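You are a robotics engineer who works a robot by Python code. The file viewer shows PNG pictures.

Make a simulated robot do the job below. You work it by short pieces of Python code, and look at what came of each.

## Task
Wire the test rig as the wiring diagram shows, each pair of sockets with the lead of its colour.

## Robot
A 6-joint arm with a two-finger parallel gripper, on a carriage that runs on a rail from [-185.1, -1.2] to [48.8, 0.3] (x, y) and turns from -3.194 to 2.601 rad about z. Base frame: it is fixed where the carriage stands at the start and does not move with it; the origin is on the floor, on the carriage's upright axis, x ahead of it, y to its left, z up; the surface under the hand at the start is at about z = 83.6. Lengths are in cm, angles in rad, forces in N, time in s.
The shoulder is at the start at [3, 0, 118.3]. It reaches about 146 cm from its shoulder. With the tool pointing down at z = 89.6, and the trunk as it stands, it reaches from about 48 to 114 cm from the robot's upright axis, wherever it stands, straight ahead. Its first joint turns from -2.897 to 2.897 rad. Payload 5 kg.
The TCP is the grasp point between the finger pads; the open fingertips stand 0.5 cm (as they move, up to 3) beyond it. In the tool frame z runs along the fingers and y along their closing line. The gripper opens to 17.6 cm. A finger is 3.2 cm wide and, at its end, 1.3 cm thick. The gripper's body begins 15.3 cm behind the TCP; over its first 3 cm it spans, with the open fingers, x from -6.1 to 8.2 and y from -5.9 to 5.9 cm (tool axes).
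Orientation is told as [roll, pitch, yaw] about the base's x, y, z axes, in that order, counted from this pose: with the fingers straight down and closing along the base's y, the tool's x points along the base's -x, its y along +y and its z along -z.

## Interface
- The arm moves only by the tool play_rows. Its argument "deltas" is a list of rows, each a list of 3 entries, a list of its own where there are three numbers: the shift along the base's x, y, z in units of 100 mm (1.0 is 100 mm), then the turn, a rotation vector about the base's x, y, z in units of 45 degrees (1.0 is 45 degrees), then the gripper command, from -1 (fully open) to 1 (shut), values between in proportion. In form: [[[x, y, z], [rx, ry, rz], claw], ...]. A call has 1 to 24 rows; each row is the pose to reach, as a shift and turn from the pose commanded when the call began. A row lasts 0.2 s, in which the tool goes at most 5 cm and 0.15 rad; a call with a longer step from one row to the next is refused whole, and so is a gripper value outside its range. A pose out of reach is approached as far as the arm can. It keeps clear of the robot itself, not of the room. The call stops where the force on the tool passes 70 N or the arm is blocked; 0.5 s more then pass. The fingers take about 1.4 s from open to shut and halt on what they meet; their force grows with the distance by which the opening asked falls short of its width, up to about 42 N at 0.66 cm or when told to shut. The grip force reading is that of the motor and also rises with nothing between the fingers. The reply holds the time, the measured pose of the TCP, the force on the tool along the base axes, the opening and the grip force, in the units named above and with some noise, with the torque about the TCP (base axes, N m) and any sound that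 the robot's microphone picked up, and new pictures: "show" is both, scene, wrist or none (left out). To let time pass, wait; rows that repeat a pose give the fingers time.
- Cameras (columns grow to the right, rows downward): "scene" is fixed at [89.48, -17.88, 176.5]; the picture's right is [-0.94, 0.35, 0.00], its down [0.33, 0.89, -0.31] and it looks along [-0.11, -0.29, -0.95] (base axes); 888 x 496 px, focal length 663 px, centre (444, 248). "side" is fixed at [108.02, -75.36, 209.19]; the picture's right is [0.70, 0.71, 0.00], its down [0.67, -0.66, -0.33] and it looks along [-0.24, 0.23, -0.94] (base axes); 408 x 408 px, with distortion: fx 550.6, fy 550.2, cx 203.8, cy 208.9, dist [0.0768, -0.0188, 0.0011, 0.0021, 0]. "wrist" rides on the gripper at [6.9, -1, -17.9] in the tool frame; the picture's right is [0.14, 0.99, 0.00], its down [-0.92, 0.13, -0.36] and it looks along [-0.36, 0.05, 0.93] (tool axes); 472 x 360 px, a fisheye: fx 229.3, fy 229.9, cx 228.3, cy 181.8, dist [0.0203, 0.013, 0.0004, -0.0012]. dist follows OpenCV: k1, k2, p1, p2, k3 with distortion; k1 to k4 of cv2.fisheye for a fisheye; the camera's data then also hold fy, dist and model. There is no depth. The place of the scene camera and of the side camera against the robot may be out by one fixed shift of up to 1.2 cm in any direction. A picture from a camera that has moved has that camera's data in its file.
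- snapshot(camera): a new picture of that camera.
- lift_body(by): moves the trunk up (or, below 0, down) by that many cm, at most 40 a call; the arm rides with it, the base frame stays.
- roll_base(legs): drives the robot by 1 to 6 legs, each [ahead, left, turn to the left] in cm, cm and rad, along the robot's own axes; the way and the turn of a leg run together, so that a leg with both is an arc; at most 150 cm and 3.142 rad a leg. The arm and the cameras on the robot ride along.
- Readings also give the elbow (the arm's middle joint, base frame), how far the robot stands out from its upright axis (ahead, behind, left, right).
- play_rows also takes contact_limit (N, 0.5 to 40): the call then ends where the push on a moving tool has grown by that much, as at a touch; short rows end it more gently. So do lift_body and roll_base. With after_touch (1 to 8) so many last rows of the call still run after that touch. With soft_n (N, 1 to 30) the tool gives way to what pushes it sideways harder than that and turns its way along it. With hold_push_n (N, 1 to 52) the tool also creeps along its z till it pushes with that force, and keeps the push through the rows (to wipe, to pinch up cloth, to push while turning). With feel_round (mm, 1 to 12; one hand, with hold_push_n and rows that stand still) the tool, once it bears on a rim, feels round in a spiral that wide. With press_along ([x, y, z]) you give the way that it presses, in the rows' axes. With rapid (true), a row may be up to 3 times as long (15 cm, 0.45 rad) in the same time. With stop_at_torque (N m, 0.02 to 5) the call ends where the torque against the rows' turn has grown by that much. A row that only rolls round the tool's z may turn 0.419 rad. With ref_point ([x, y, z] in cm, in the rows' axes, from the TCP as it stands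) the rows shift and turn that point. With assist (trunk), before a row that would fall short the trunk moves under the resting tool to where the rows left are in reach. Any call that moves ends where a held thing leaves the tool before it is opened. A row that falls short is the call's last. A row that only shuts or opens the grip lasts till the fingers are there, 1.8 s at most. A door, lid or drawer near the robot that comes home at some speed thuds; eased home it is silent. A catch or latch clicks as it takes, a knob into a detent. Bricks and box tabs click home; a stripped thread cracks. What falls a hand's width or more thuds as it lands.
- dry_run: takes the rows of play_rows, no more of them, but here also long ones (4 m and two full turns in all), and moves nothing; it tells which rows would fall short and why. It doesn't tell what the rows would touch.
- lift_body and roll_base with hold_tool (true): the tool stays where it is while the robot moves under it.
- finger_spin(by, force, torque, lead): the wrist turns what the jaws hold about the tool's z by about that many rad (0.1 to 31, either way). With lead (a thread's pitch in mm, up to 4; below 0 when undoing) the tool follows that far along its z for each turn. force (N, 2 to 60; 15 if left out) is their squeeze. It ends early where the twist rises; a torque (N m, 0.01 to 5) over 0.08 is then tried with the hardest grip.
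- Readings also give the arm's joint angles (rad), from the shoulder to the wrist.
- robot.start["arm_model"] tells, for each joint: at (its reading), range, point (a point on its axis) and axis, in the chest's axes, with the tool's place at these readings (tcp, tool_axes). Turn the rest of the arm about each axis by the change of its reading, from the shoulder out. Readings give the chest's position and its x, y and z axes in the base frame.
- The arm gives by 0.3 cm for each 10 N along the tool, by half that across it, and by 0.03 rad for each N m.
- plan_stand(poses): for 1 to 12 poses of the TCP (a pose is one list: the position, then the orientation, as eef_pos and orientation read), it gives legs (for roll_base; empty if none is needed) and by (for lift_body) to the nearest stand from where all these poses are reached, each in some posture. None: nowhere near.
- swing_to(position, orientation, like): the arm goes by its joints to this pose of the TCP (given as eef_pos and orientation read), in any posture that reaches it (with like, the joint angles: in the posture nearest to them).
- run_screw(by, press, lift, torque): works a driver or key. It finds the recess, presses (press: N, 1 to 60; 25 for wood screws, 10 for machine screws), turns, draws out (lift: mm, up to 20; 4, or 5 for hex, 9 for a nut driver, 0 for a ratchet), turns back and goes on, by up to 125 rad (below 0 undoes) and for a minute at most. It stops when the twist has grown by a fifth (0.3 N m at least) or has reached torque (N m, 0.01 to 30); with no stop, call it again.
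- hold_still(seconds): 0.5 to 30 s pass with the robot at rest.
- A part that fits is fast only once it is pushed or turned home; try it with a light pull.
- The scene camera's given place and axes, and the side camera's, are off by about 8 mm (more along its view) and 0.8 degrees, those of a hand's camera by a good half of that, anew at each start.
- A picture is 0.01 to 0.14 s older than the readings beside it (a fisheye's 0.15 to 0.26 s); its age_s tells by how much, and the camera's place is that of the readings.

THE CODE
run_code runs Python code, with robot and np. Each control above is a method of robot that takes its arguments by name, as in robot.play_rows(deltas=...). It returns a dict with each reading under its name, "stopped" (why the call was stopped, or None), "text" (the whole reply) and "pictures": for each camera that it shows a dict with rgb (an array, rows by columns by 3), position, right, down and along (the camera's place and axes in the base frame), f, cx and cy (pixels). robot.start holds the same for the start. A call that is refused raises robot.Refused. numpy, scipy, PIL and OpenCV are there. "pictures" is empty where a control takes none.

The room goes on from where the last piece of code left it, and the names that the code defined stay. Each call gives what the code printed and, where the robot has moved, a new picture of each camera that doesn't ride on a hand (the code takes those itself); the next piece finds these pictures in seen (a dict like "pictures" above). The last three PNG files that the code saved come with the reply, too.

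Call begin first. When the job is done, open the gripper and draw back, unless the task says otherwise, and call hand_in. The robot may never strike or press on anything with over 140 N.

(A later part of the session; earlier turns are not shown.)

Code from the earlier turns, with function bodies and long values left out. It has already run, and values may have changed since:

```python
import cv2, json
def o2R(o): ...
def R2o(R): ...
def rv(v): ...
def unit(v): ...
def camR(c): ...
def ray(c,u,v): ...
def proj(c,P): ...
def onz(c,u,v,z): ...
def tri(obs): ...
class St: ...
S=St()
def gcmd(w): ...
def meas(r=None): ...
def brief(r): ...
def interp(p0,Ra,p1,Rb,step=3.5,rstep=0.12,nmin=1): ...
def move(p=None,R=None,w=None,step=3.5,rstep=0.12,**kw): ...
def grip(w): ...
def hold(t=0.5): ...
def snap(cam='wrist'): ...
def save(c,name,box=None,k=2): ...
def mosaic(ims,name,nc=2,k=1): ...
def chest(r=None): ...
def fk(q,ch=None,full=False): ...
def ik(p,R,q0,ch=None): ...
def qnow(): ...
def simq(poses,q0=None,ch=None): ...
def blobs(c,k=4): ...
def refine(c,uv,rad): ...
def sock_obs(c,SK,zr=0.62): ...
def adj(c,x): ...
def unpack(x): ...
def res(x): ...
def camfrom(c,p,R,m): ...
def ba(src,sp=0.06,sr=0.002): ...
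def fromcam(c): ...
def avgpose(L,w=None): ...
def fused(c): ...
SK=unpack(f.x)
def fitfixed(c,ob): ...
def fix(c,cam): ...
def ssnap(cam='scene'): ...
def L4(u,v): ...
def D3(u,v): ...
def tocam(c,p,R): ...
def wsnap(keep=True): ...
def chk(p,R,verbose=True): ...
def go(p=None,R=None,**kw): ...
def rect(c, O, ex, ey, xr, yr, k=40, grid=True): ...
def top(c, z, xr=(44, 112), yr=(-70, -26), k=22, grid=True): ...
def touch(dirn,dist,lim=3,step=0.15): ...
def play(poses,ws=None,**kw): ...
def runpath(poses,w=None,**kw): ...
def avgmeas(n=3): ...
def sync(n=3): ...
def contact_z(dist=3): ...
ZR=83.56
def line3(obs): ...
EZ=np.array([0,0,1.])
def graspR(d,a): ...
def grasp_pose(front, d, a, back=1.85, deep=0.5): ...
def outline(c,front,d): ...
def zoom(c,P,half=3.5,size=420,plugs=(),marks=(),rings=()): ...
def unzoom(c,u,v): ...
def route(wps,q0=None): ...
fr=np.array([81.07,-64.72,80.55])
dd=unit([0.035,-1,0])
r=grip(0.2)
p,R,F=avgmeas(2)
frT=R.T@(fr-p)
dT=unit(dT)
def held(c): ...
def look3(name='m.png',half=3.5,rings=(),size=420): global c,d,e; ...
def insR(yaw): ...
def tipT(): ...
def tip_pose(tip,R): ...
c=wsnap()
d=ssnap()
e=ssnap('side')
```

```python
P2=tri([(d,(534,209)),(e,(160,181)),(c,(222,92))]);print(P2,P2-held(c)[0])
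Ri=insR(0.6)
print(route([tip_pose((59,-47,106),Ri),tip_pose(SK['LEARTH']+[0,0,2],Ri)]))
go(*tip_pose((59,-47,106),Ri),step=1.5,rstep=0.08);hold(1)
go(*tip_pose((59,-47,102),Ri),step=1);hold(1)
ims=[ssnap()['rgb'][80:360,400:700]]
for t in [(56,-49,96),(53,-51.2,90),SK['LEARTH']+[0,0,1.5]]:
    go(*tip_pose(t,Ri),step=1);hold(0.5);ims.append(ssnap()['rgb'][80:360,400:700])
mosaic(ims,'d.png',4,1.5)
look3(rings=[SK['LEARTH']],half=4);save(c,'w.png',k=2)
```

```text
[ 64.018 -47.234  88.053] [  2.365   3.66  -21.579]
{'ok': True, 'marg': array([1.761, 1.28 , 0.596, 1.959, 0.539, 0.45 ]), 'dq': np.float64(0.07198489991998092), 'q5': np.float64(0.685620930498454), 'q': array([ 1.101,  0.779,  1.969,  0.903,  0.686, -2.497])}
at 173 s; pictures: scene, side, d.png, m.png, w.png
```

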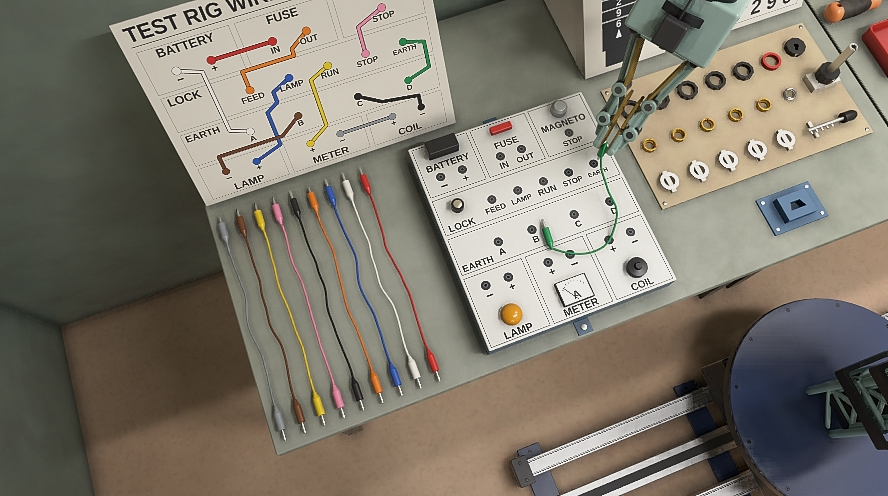

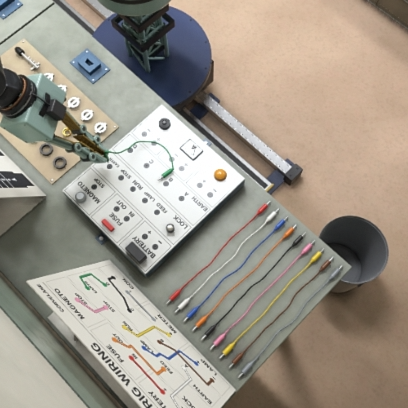

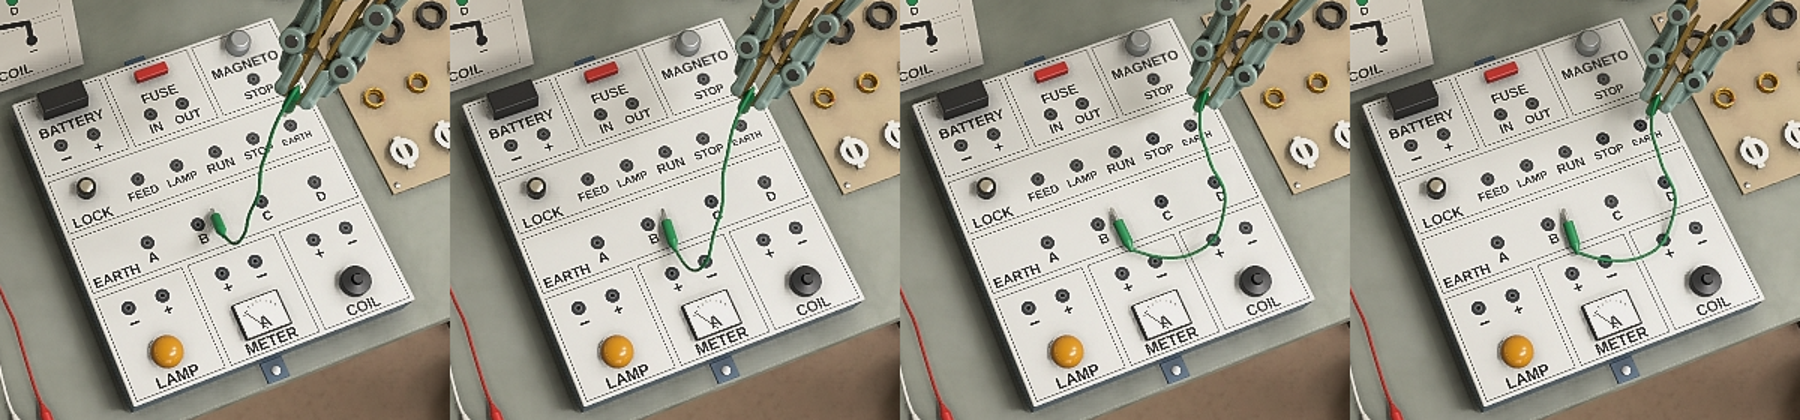

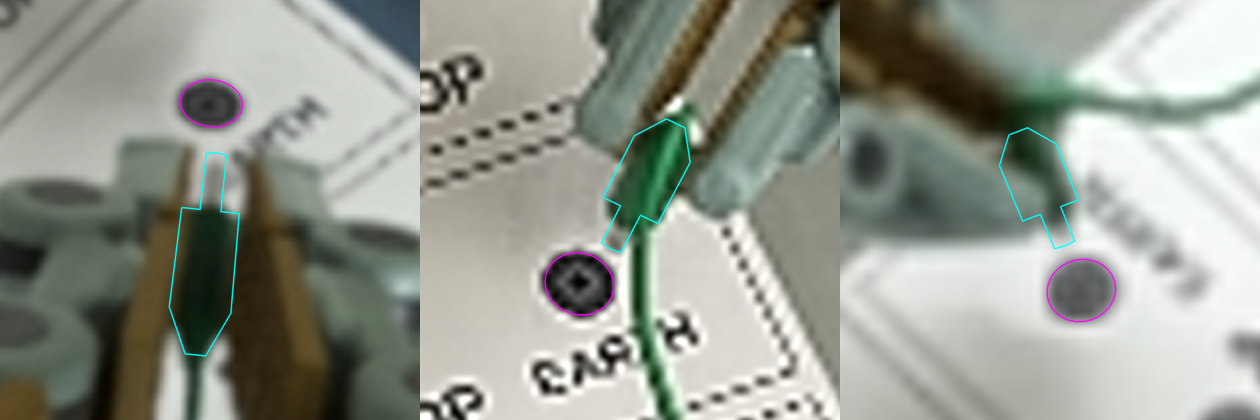

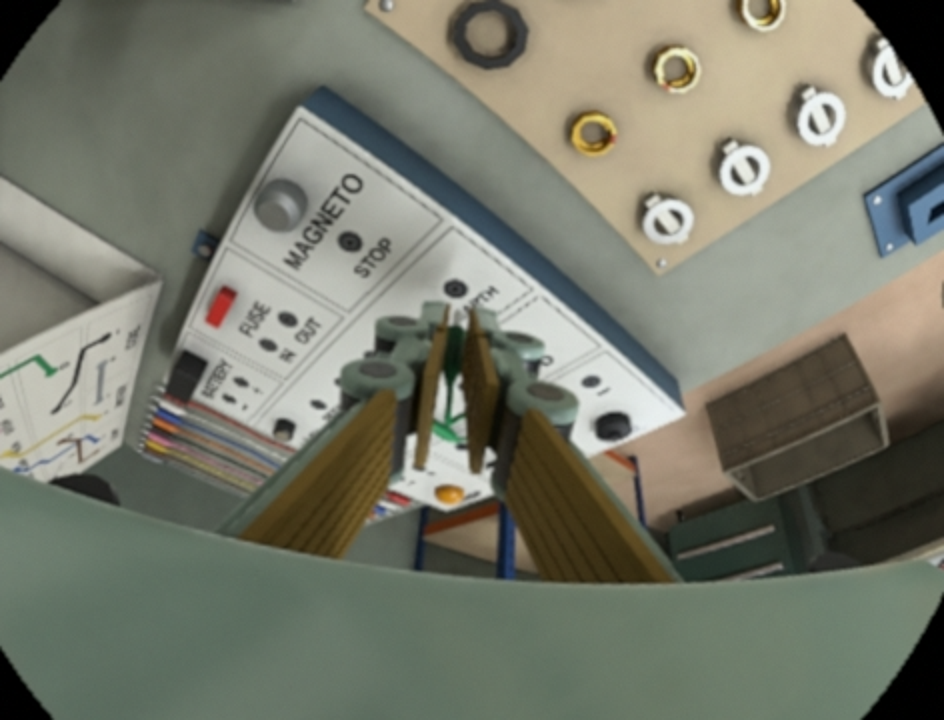

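```python
def tipnow(n=2):
    p,R,F=avgmeas(n);return p+R@tipT(),R@dT,F
def align(T,tol=0.05,n=4,axes=(1,1,1)):
    for i in range(n):
        t,dv,F=tipnow(2);er=(np.array(T)-t)*axes
        if np.linalg.norm(er[:2])<tol and abs(er[2])<0.15:break
        move(S.p+er)
    return er,dv,F
sk=SK['LEARTH']
print(align(sk+[0,0,0.5]))
r=touch((0,0,-1),2.0,lim=4,step=0.1);t,dv,F=tipnow();print(r['stopped'],t-sk,F)
look3(rings=[sk],half=3)
```

```text
(array([ 0.068, -0.011,  0.087]), array([-0.001, -0.003, -1.   ]), array([-0.385, -0.125, -0.1  ]))
stopped in row 10: the force on the tool changed by as much as was asked; the commanded pose now lies on the row's line, as far along as the tool got [ 0.122  0.081 -0.172] [-0.245 -0.25   0.775]
at 183 s; pictures: scene, side, m.png
```

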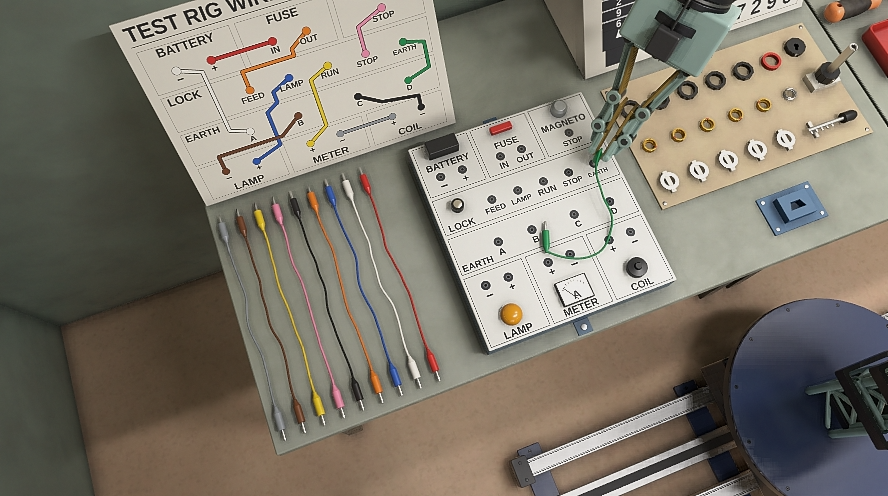

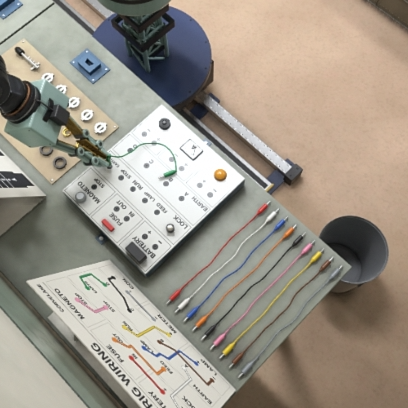

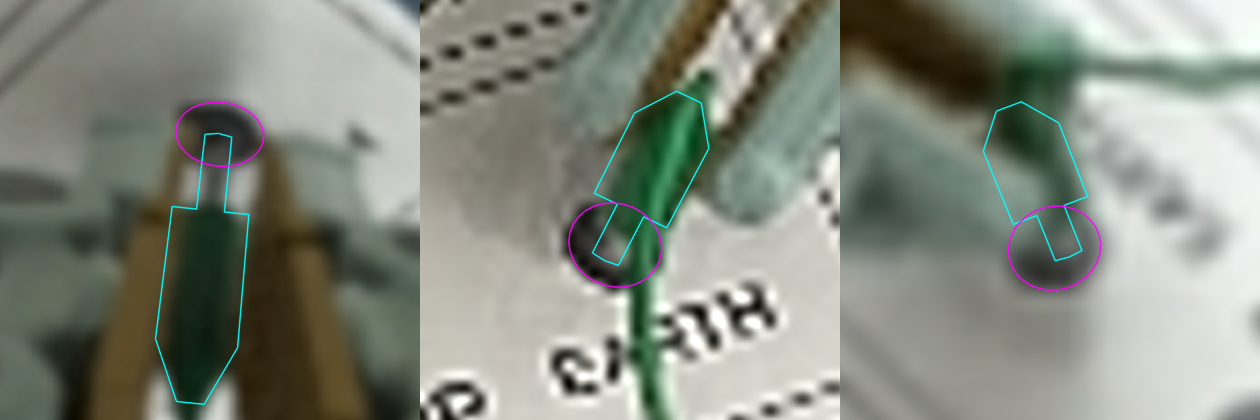

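```python
move(S.p+[-0.1,-0.07,0])
for i in range(14):
    move(S.p+[0,0,-0.15]);t,dv,F=tipnow(1);print(t-sk,F,S.last['gripper_width'])
    if F[2]>12 or np.hypot(F[0],F[1])>5 or t[2]-sk[2]<-1.6:break
look3(rings=[sk],half=3)
```

```text
[-0.08   0.132 -0.36 ] [ 0.26 -2.29  2.24] 1.02
[-0.039  0.083 -0.332] [-0.06 -2.76  5.32] 1.02
[-0.015  0.033 -0.324] [-0.2  -2.8   7.68] 1.02
[-0.069 -0.05  -0.676] [ 0.78 -5.04  2.09] 1.02
at 188 s; pictures: scene, side, m.png
```

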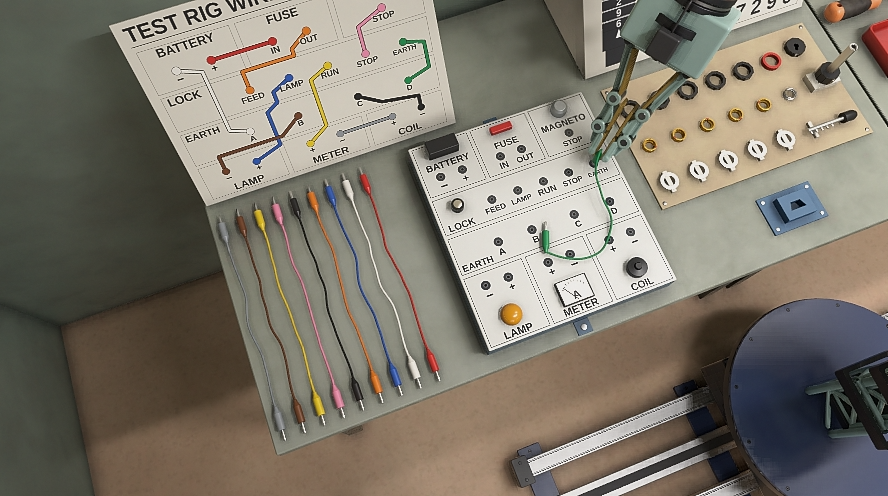

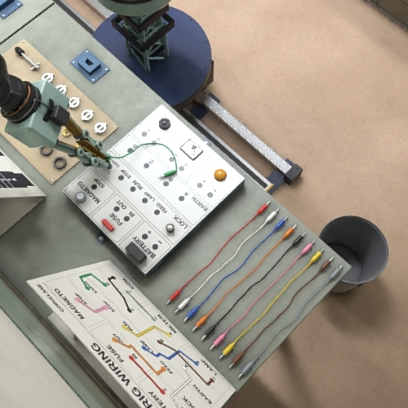

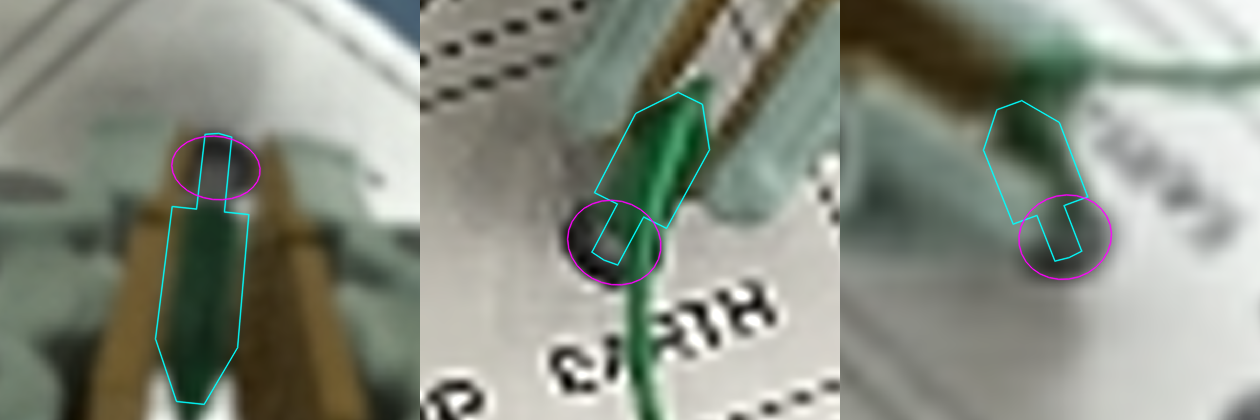

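```python
def press(sk,fmax=16,n=22,dz=0.15,verbose=True):
    t,dv,F=tipnow(1);log=[]
    for i in range(n):
        lat=np.clip(F[:2]*0.022,-0.12,0.12)*(np.abs(F[:2])>0.8)
        z=-dz if np.hypot(*F[:2])<4 else 0
        r=move(S.p+np.r_[lat,z]);t,dv,F=tipnow(1);log.append(np.r_[t-sk,F])
        if r['stopped'] or F[2]>fmax or t[2]-sk[2]<-1.9:break
    if verbose:print(np.round(np.array(log),2))
    return t-sk,F
press(sk)
print(S.last['text'])
look3(rings=[sk],half=3)
```

```text
SOUND heard snap
[[-0.09 -0.05 -0.71 -0.3  -3.64  2.15]
 [ 0.02  0.   -0.97  0.75 -0.86  2.47]
 [-0.03 -0.01 -1.05  0.69  0.35  2.41]
 [-0.03 -0.01 -1.11  1.18  1.59  3.13]
 [-0.09 -0.04 -1.27  0.5   0.35  5.53]
 [-0.01 -0.01 -1.29  0.63  0.99  6.98]
 [ 0.05 -0.1  -1.55 -0.51  1.33  7.08]
 [-0.02 -0.07 -1.63 -0.23 -0.61  6.69]
 [ 0.03 -0.04 -1.72 -2.72 -0.08  7.94]
 [ 0.01  0.02 -1.74  0.78  1.28 10.63]
 [ 0.02  0.02 -1.76  0.66 -0.51 13.27]
 [ 0.04 -0.08 -1.71  1.06 -0.71 18.91]]
time_s: 199.8
eef_pos: [48.96, -53.92, 87.12]
orientation: [-0.004, -0.539, 0.603]
wrist_force: [1.2, -0.4, 19.3]
mean force: [1.06, -0.71, 18.91]
ft_torque: [0.26, -0.38, 0.0]
gripper_width: 1.02
grasp_force: 41.6
joint angles: [1.107, 0.836, 0.0, 1.967, 0.972, 0.663, -2.587]
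elbow: [25.8, -45.55, 158.45]
trunk travel left (down, up): [-15.0, 20.0]
robot x, y, heading: [-0.11, -0.07, -0.003]
stands out: [71.9, 208.2, 35.1, 70.4]
chest position: [-0.0, 0.14, 118.35]
chest axes: [[1.0, 0.0, 0.0004], [0.0, 1.0, -0.0004], [-0.0004, 0.0004, 1.0]]
at 200 s; pictures: scene, side, m.png
```

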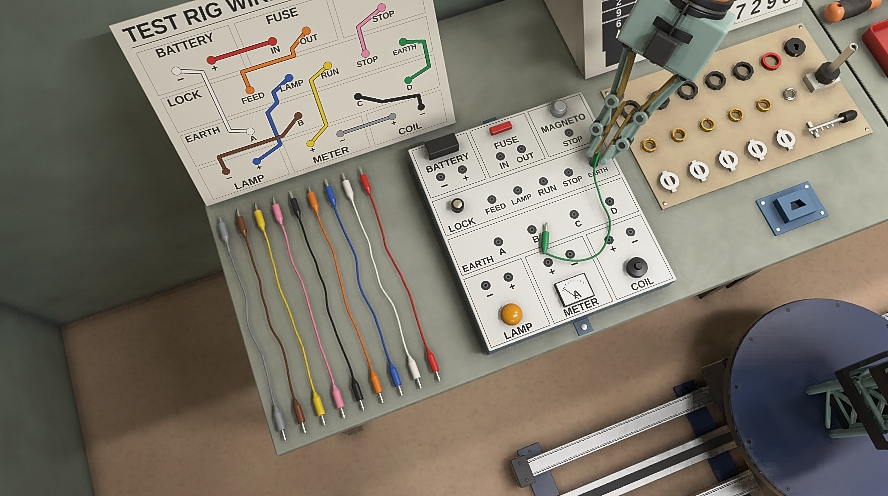

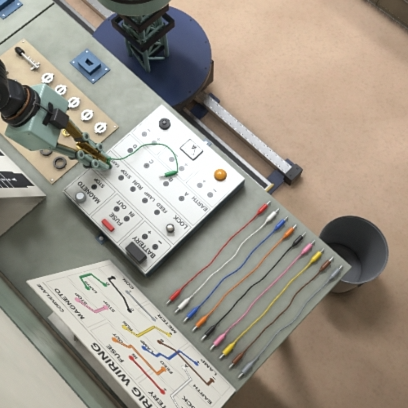

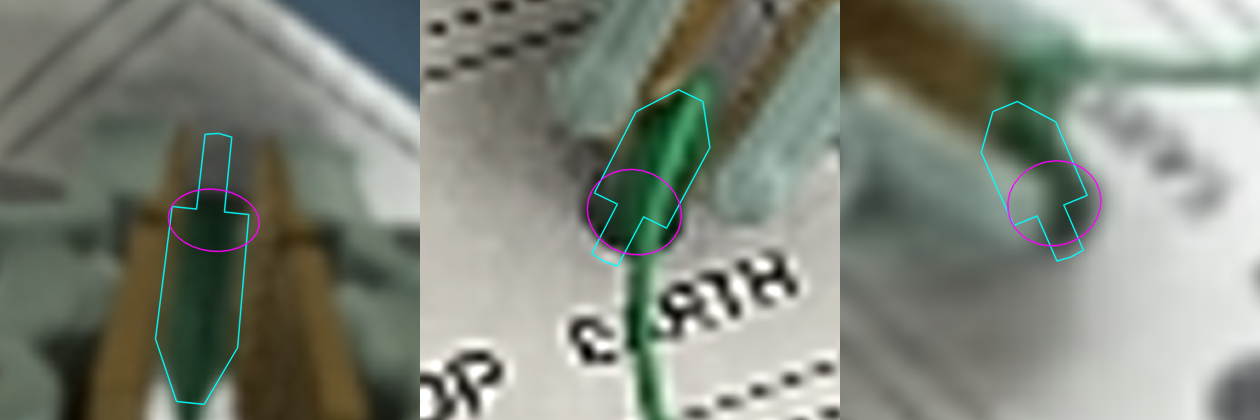

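```python
def toforce(Fz,n=10,tol=1.2):
    for i in range(n):
        t,dv,F=tipnow(1)
        if abs(F[2]-Fz)<tol:break
        move(S.p+np.r_[np.clip(F[:2]*0.02,-.1,.1)*(np.abs(F[:2])>1),np.clip((F[2]-Fz)*0.028,-0.25,0.25)])
    return t,F
t,F=toforce(-2.5,6);print(t-sk,F)
t,F=toforce(13,6,2);print(t-sk,F)
t,F=toforce(2,6,2);print(t-sk,F)
def release(w=1.9,back=4.0,up=10):
    grip(w);z=S.R[:,2].copy();h=-unit(np.r_[z[:2],0])
    r=move(S.p+h*1.2+EZ*0.6,step=0.6,contact_limit=5);brief(r)
    r=move(S.p-z*back,step=1.0,contact_limit=5)
    r=move(S.p+EZ*up,step=1.0,contact_limit=5);brief(r)
release()
c=wsnap();d=ssnap();save(c,'w.png',k=2);save(top(d,ZR+0.5,(46,70),(-58,-34),40),'m.png',k=1)
```

```text
[ 0.014 -0.042 -1.711] [-0.43 -2.04 -3.06]
[-0.003 -0.039 -1.74 ] [-3.23 -0.92 11.43]
[ 0.045 -0.06  -1.707] [ 0.75 -0.23  2.9 ]
t 212.6 p [47.88, -54.46, 87.58] o [-0.001, -0.532, 0.601] F [0.4, 0.4, 0.3] T [-0.01, -0.01, 0.03] w 1.89 gf 0.1 stop None
t 219.1 p [46.13, -55.67, 100.95] o [0.001, -0.532, 0.601] F [0.7, 1.4, 0.3] T [-0.02, 0.05, 0.0] w 1.89 gf 0.0 stop None
at 220 s; pictures: scene, side, w.png, m.png
```

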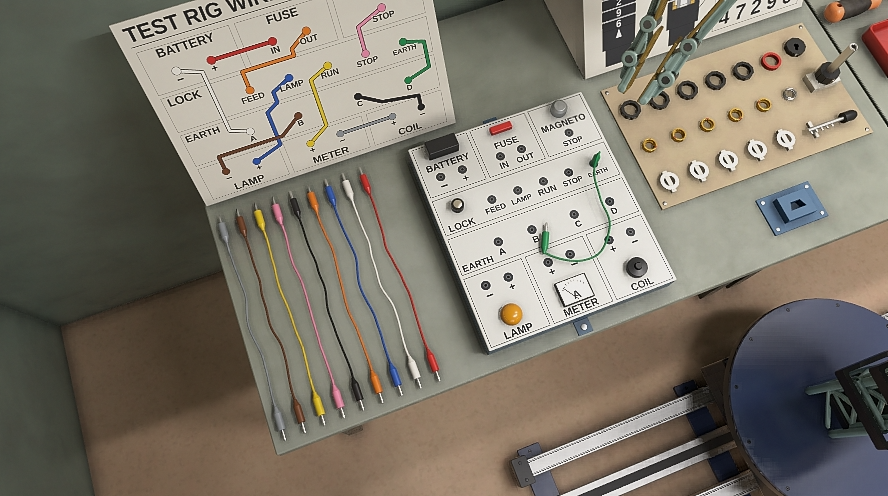

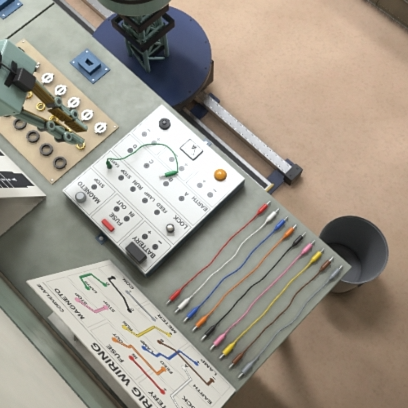

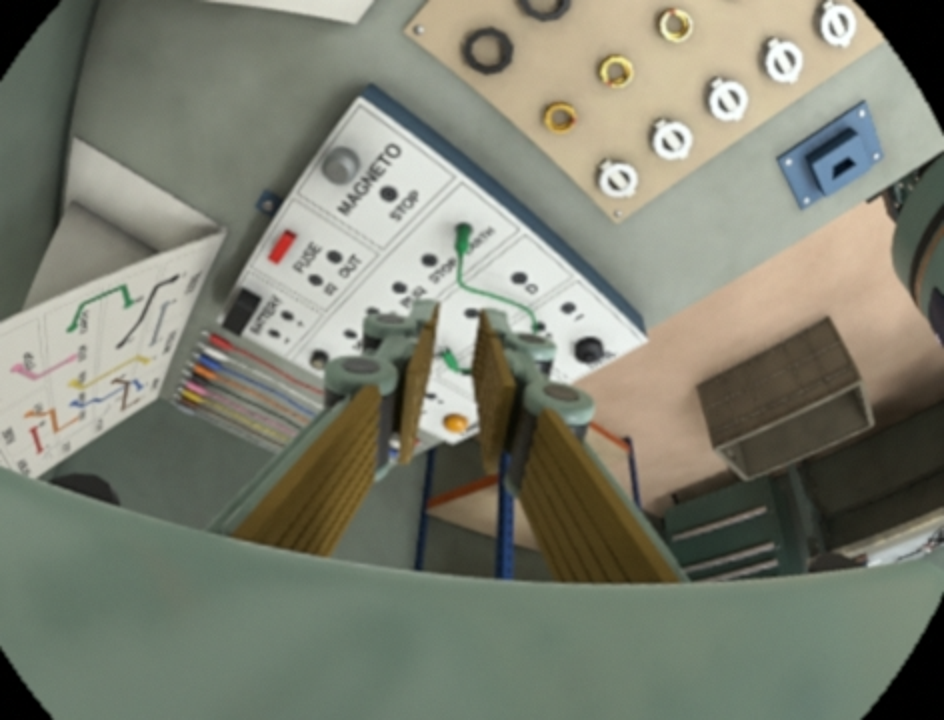

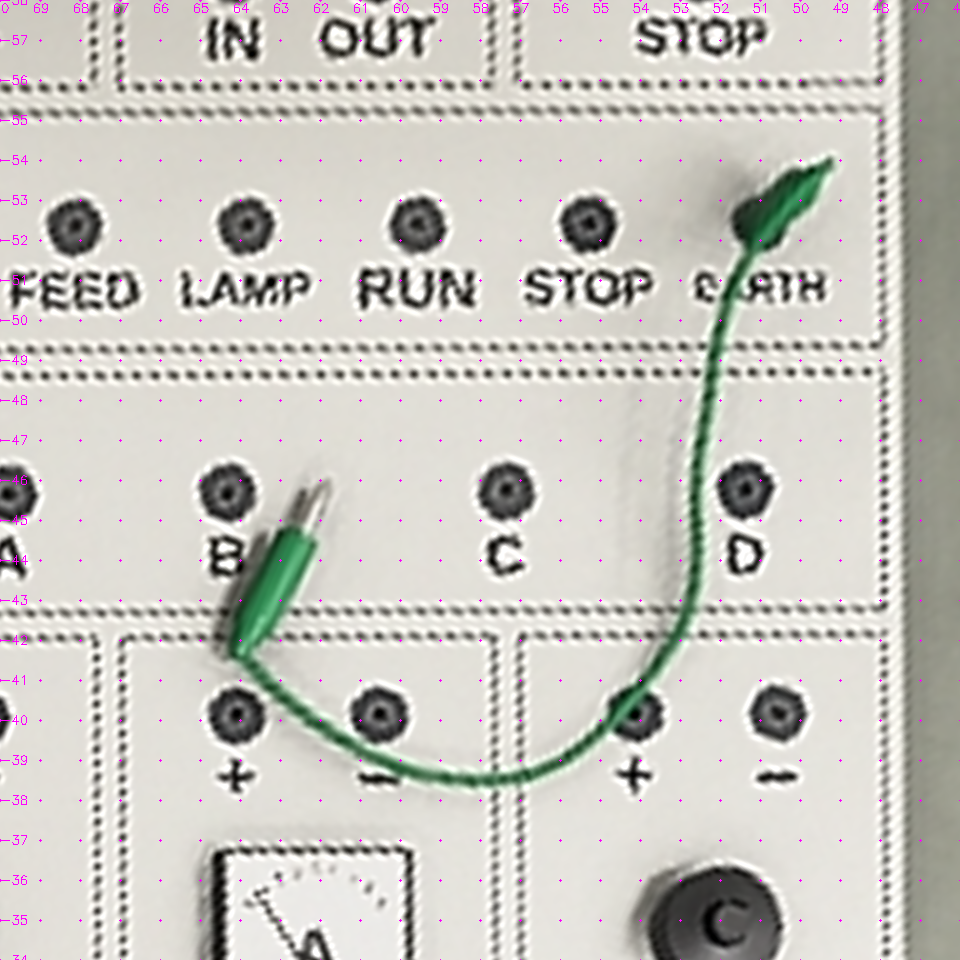

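```python
def plug_from(tip,end,z):
    tip=np.r_[tip,z];end=np.r_[end,z];dv=unit(tip-end);print('len',np.linalg.norm(tip-end))
    return (tip+end)/2+dv*0.925,dv
def yawof(R): return R2o(R)[2]
def slerp_yaw(p1,yaw1,pitch1):
    # path that turns by the yaw and pitch readings linearly (no short-cut the other way round)
    o0=R2o(S.R);y0=S.yaw if abs(((S.yaw-o0[2]+np.pi)%(2*np.pi))-np.pi)<0.2 else o0[2]
    p1=np.array(p1,float);n=int(max(abs(yaw1-y0)/0.09,abs(pitch1-o0[1])/0.09,np.linalg.norm(p1-S.p)/3,1))+1
    return [(S.p+(p1-S.p)*i/n,o2R((o0[0]*(1-i/n),o0[1]+(pitch1-o0[1])*i/n,y0+(yaw1-y0)*i/n))) for i in range(1,n+1)]
S.yaw=0.6
def view3(P,plugs,name='m.png',half=3.5,size=420,rings=()):
    global c,d,e
    c=wsnap();d=ssnap();e=ssnap('side')
    mosaic([zoom(k,P,half,size,plugs=plugs,rings=rings) for k in (c,d,e)],name,3)
fr,dd=plug_from((61.87,-46.0),(64.05,-41.6),ZR+0.55)
gp,gR=grasp_pose(fr,dd,np.radians(60));print(gp,R2o(gR))
wps=[((58,-48,101),o2R((0,0.3,0.9))),(gp+[0,0,12],gR),(gp+[0,0,3],gR)]
print(route(wps))
grip(1.7)
for p_,R_ in wps: go(p_,R_)
view3(fr,[(fr,dd)])
```

```text
len 4.910437862349954
[ 64.119 -41.461  86.431] [0.    1.047 1.111]
{'ok': True, 'marg': array([1.714, 1.058, 0.626, 1.692, 0.82 , 0.655]), 'dq': np.float64(0.18819614501566617), 'q5': np.float64(0.5948309692498576), 'q': array([ 0.21 ,  1.001,  1.836, -1.171,  1.145, -0.325])}
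at 226 s; pictures: scene, side, m.png
```

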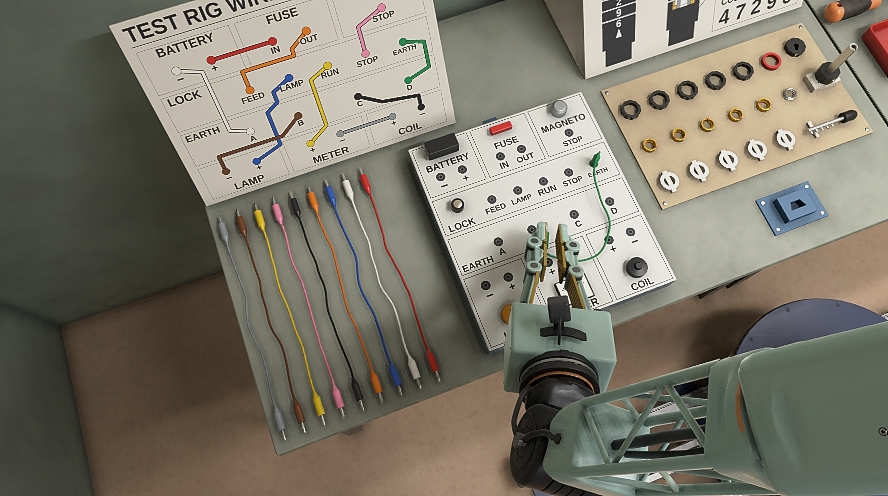

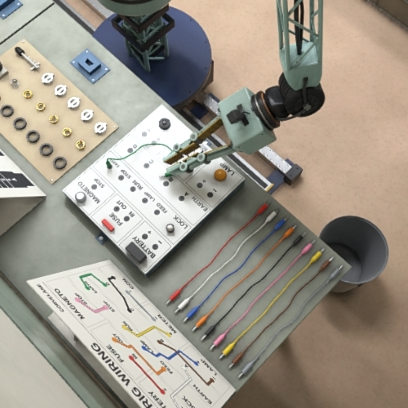

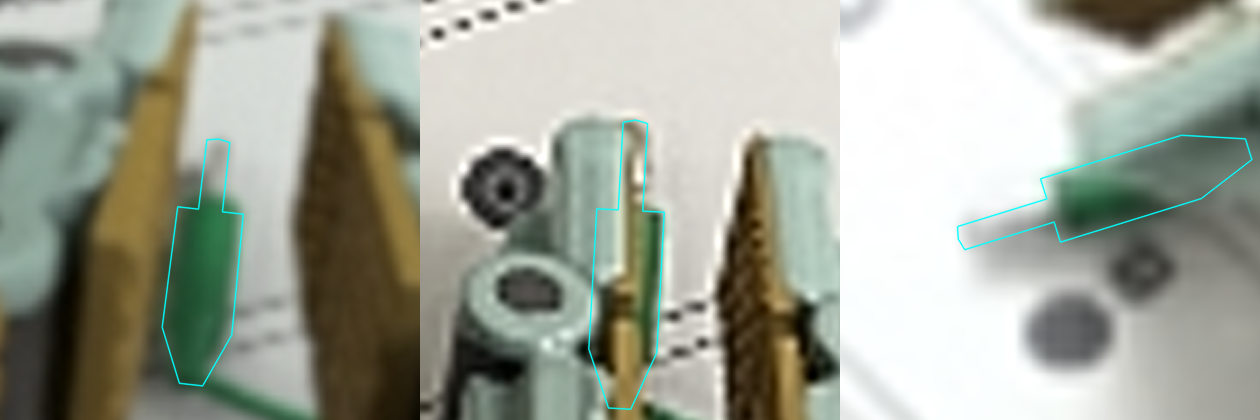

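```python
def alignp(P,tol=0.07,n=3):
    for i in range(n):
        p,R,F=avgmeas(2);er=np.array(P)-p
        if np.linalg.norm(er[:2])<tol:break
        move(S.p+er*[1,1,0])
    return er
def take(w=1.7,lift=3.5,zok=0.15):
    global frT,dT
    if abs(S.w-w)>0.05: grip(w)
    sync(2)
    r=move(gp+[0,0,1.8],gR,step=0.6,contact_limit=4);assert not r['stopped']
    r=move(gp+[0,0,1.25],gR,step=0.3,contact_limit=4);assert not r['stopped']
    alignp(gp)
    r=touch((0,0,-1),1.6,lim=3,step=0.13);p,R,F=avgmeas(2);print('touch',bool(r['stopped']),p-gp,R.T@(p-gp),F)
    if p[2]-gp[2]>zok: print('TOO HIGH');return False
    r=grip(0.65);r=grip(0.2);brief(r)
    p,R,F=avgmeas(2)
    frT=R.T@(fr-p);frT[1]=0;dT=R.T@dd;dT[1]=0;dT=unit(dT);print(frT,dT,F)
    if not 0.9<S.last['gripper_width']<1.15: print('ODD WIDTH');return False
    r=move(S.p+[0,0,lift],step=1,contact_limit=4);brief(r)
    return True
take()
look3()
```

```text
touch True [ 0.047 -0.033  0.017] [ 0.019 -0.057 -0.001] [-0.285  0.28   0.32 ]
t 238.1 p [64.13, -41.58, 86.41] o [0.006, 1.047, 1.12] F [0.3, -0.4, 0.5] T [0.0, 0.0, -0.02] w 1.04 gf 41.7 stop None mean force: [-0.01, 0.45, 0.03]
[-0.245  0.     4.224] [0.502 0.    0.865] [-0.135  0.04  -0.225]
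t 241.0 p [64.13, -41.61, 89.94] o [0.002, 1.049, 1.119] F [-0.2, -0.1, 0.7] T [0.04, -0.05, -0.01] w 1.04 gf 41.1 stop None
at 242 s; pictures: scene, side, m.png
```

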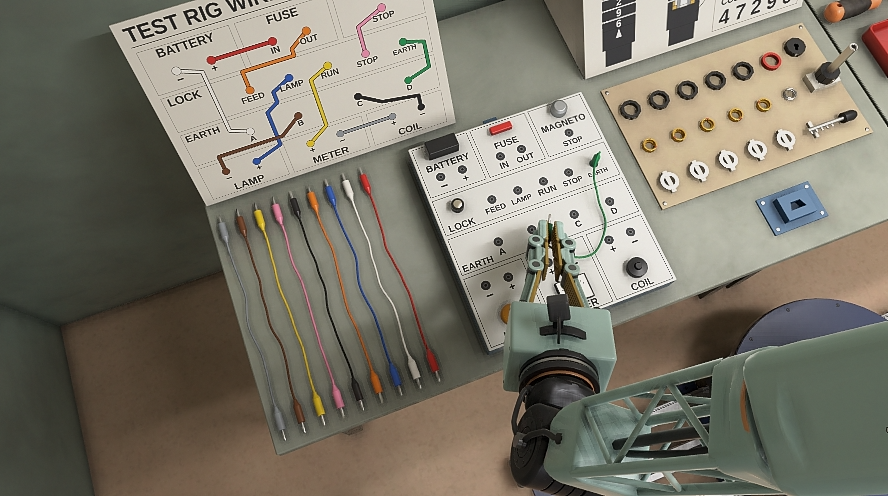

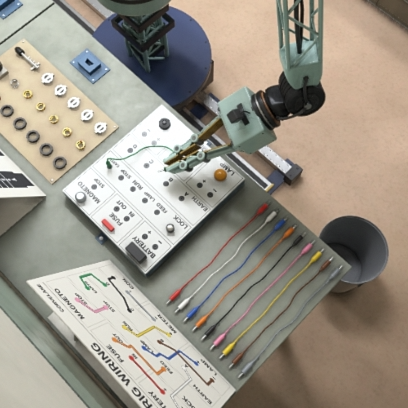

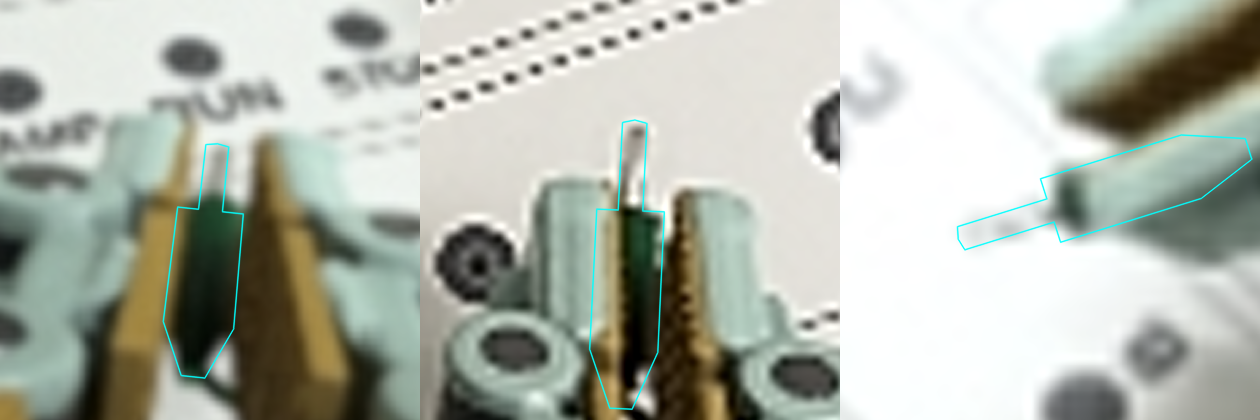

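```python
def tipgo(tip,R=None,step=1.5,rstep=0.08,**kw):
    # straight path of the pin's tip
    R=S.R if R is None else R
    ps=[(t-Rr@tipT(),Rr) for t,Rr in interp(S.p+S.R@tipT(),S.R,np.array(tip,float),R,step,rstep)]
    q=simq(ps);assert q['ok'] and q['marg'].min()>0.03 and q['dq']<0.7,q
    r=runpath(ps,**kw);assert not r['stopped'];return r
def rigview(k=1): return ssnap()['rgb'][80:370,350:720]
Ri=insR(1.45);sk=SK['D']
ims=[]
tipgo((60,-45,89),Ri);ims.append(rigview())
tipgo((53,-42,87));ims.append(rigview())
tipgo((49,-43,86.5));ims.append(rigview())
tipgo(sk+[0,0,1.5]);ims.append(rigview())
mosaic(ims,'d.png',4,1.2)
look3(rings=[sk],half=4)
```

```text
at 250 s; pictures: scene, side, d.png, m.png
```

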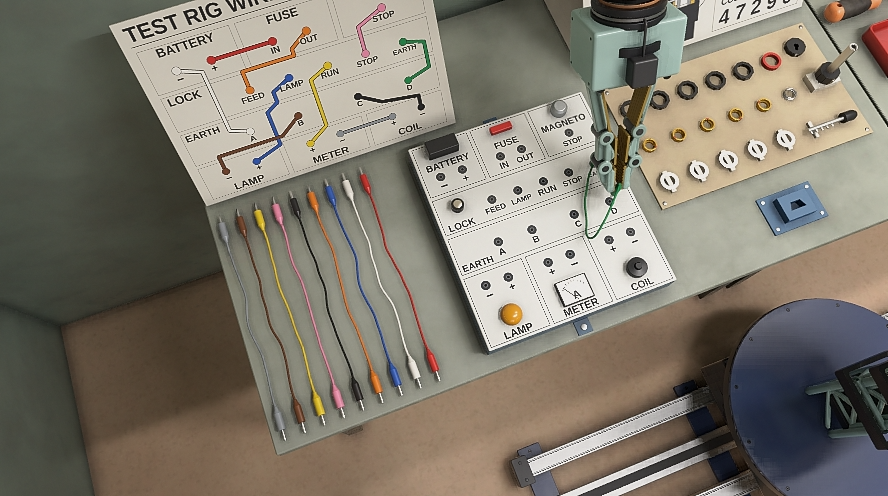

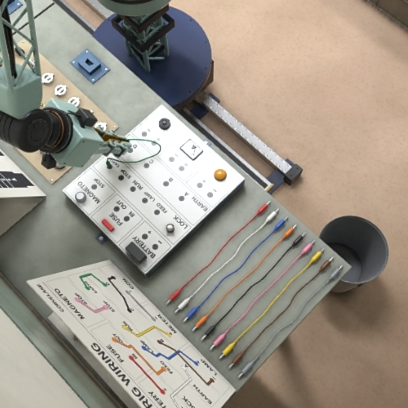

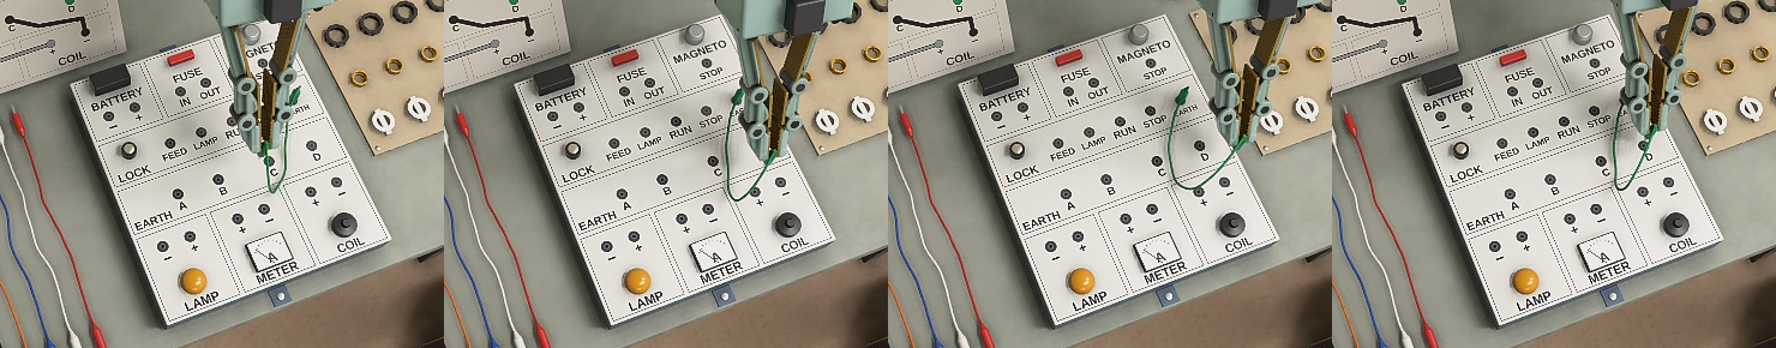

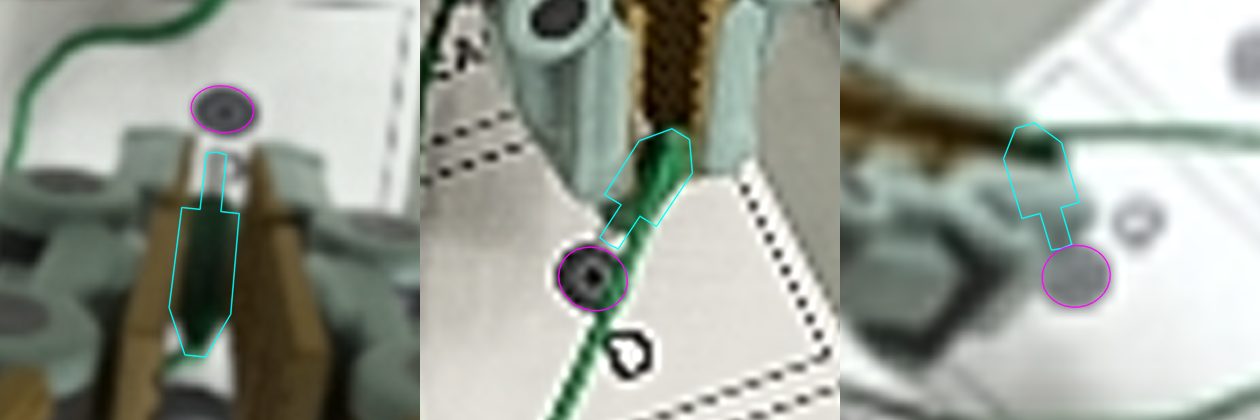

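```python
ims=[]
tipgo((49,-46,90));ims.append(rigview())
tipgo((37,-47,89.5));ims.append(rigview())
tipgo((37,-47,86));ims.append(rigview())
tipgo((45,-46,85.2));ims.append(rigview())
tipgo(sk+[0,0,1.5]);ims.append(rigview())
mosaic(ims,'d.png',5,1)
look3(rings=[sk],half=4);save(c,'w.png',k=2)
```

```text
at 258 s; pictures: scene, side, d.png, m.png, w.png
```

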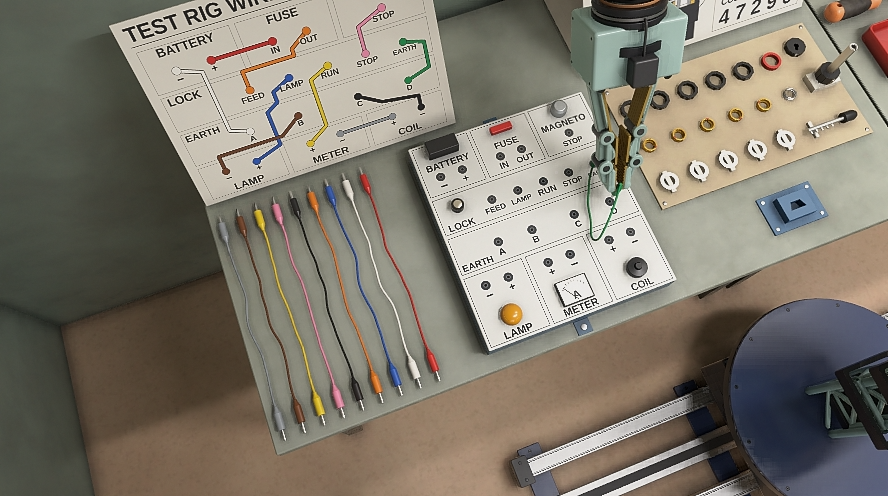

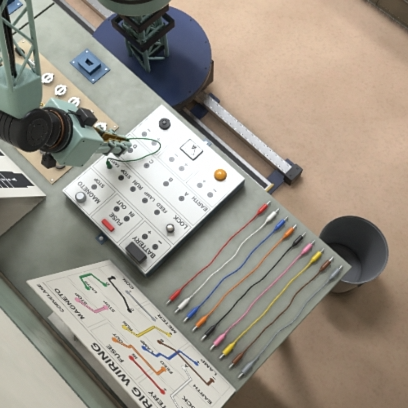

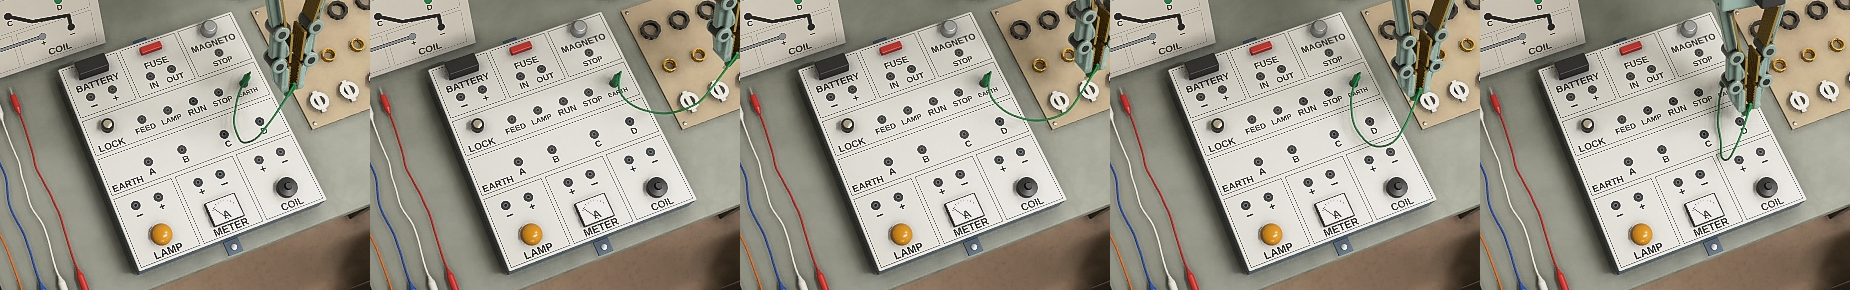

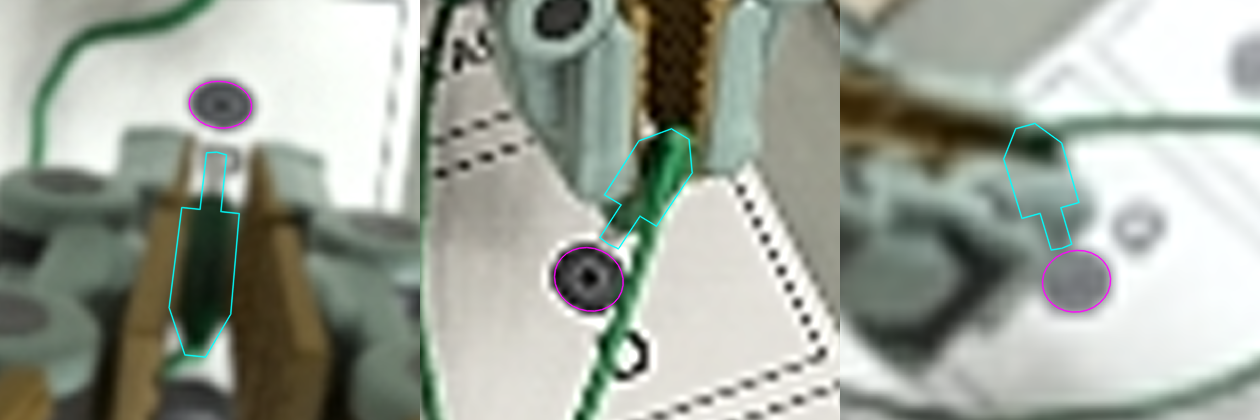

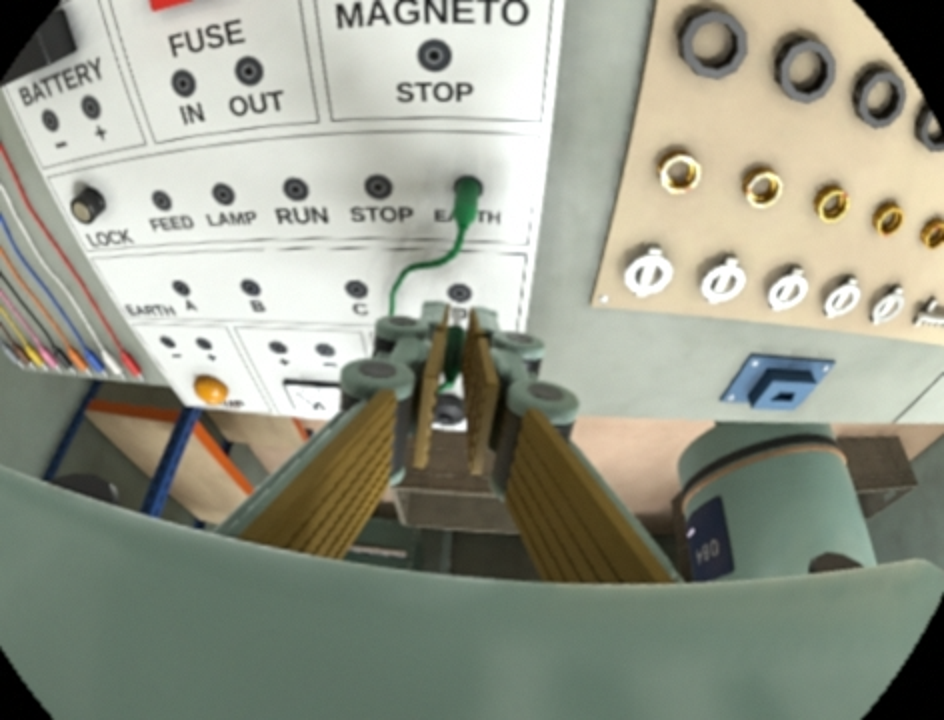

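```python
ims=[]
for y in [0.6,-0.3,-1.2,-2.0]:
    tipgo(sk+[0,0,1.5],insR(y));hold(0.5);ims.append(np.vstack([ssnap()['rgb'][120:330,500:720],cv2.resize(ssnap('side')['rgb'][100:205,80:190],(220,210))]));print(S.last['joint angles'])
mosaic(ims,'d.png',4,2)
```

```text
[1.052, 0.75, 0.0, 2.105, 1.054, 0.611, -2.634]
Traceback (most recent call last):
  File "code30", line 3, in <module>
    tipgo(sk+[0,0,1.5],insR(y));hold(0.5);ims.append(np.vstack([ssnap()['rgb'][120:330,500:720],cv2.resize(ssnap('side')['rgb'][100:205,80:190],(220,210))]));print(S.last['joint angles'])
    ~~~~~^^^^^^^^^^^^^^^^^^^^^^
  File "code28", line 5, in tipgo
    q=simq(ps);assert q['ok'] and q['marg'].min()>0.03 and q['dq']<0.7,q
                      ^^^^^^^^^^^^^^^^^^^^^^^^^^^^^^^^^^^^^^^^^^^^^^^^
AssertionError: {'ok': True, 'marg': array([ 1.81 ,  1.309,  0.134,  0.382,  1.396, -0.107]), 'dq': np.float64(0.13352949432350125), 'q5': np.float64(0.4779921941887873), 'q': array([ 0.933,  0.683,  2.432,  2.48 ,  0.504, -3.109])}
at 261 s; pictures: scene, side
```

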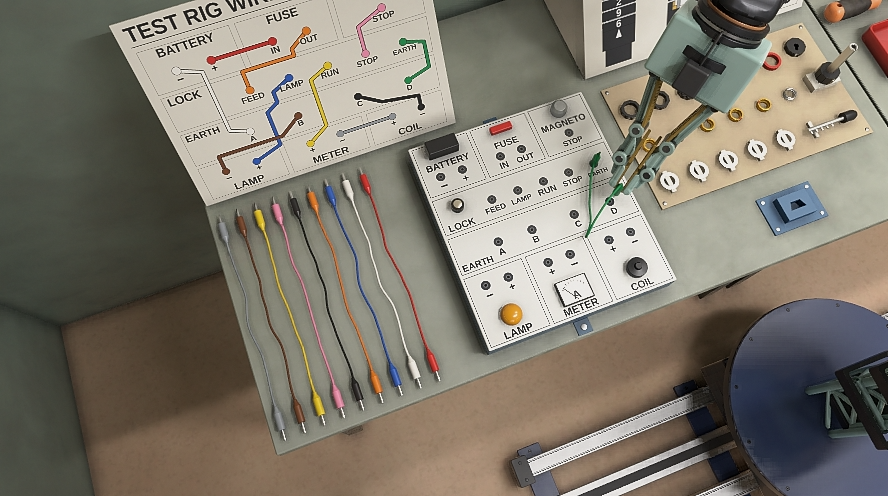

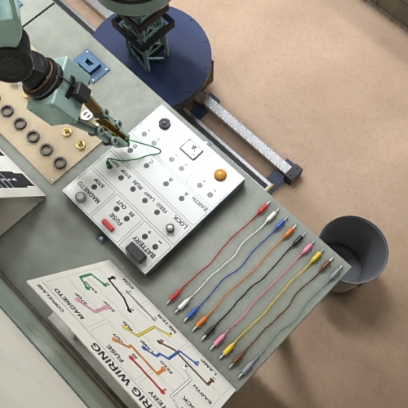

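```python
def insert(sk,off=(0,0),fmax=16):
    T=sk+np.r_[off,0]
    align(T+[0,0,0.9],tol=0.1,n=2)
    move(S.p+[0,0,-0.6],step=0.2,contact_limit=4)
    er,dv,F=align(T+[0,0,0.3],tol=0.07,n=3,axes=(1,1,0));print('aligned',er,dv,F)
    r=touch((0,0,-1),1.2,lim=4,step=0.1);t,dv,F=tipnow(2);print('touch',bool(r['stopped']),t-sk,F)
    log=[];snapd=False
    for i in range(30):
        lat=np.clip(F[:2]*0.022,-0.1,0.1)*(np.abs(F[:2])>0.8)
        z=-0.15 if np.hypot(*F[:2])<4 else 0
        r=move(S.p+np.r_[lat,z]);snapd|='heard' in r;t,dv,F=tipnow(1);snapd|='heard' in S.last;log.append(np.r_[t-sk,F])
        dep=t[2]-sk[2]
        if r['stopped'] or F[2]>(fmax if dep<-0.9 else 10) or dep<-2.0:break
    L=np.round(np.array(log),2);print(L if len(L)<6 or not(snapd and dep<-1.4) else L[[0,2,4,-5,-3,-2,-1]]);print('snap',snapd,'T',S.last['ft_torque'],'w',S.last['gripper_width'])
    return snapd and dep<-1.4
ok=insert(sk)
look3(rings=[sk],half=3)
```

```text
aligned [-0.149 -0.059 -0.   ] [ 0.    -0.005 -1.   ] [ 0.295 -0.145 -0.275]
touch True [ 0.047  0.106 -0.382] [1.435 1.37  0.3  ]
SOUND heard snap
[[ 0.    0.13 -0.45  2.86  0.42  1.42]
 [ 0.07  0.04 -0.7  -1.03  1.14  1.83]
 [ 0.08  0.11 -0.92 -1.85  0.75  2.33]
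 [ 0.03  0.01 -1.58 -1.97 -1.14  6.93]
 [ 0.03 -0.01 -1.55  0.92 -0.89 12.61]
 [ 0.12 -0.   -1.62  0.26  0.54 15.84]
 [ 0.13  0.07 -1.63  0.92  1.6  21.89]]
snap True T [0.38, -0.46, 0.02] w 0.99
at 286 s; pictures: scene, side, m.png
```

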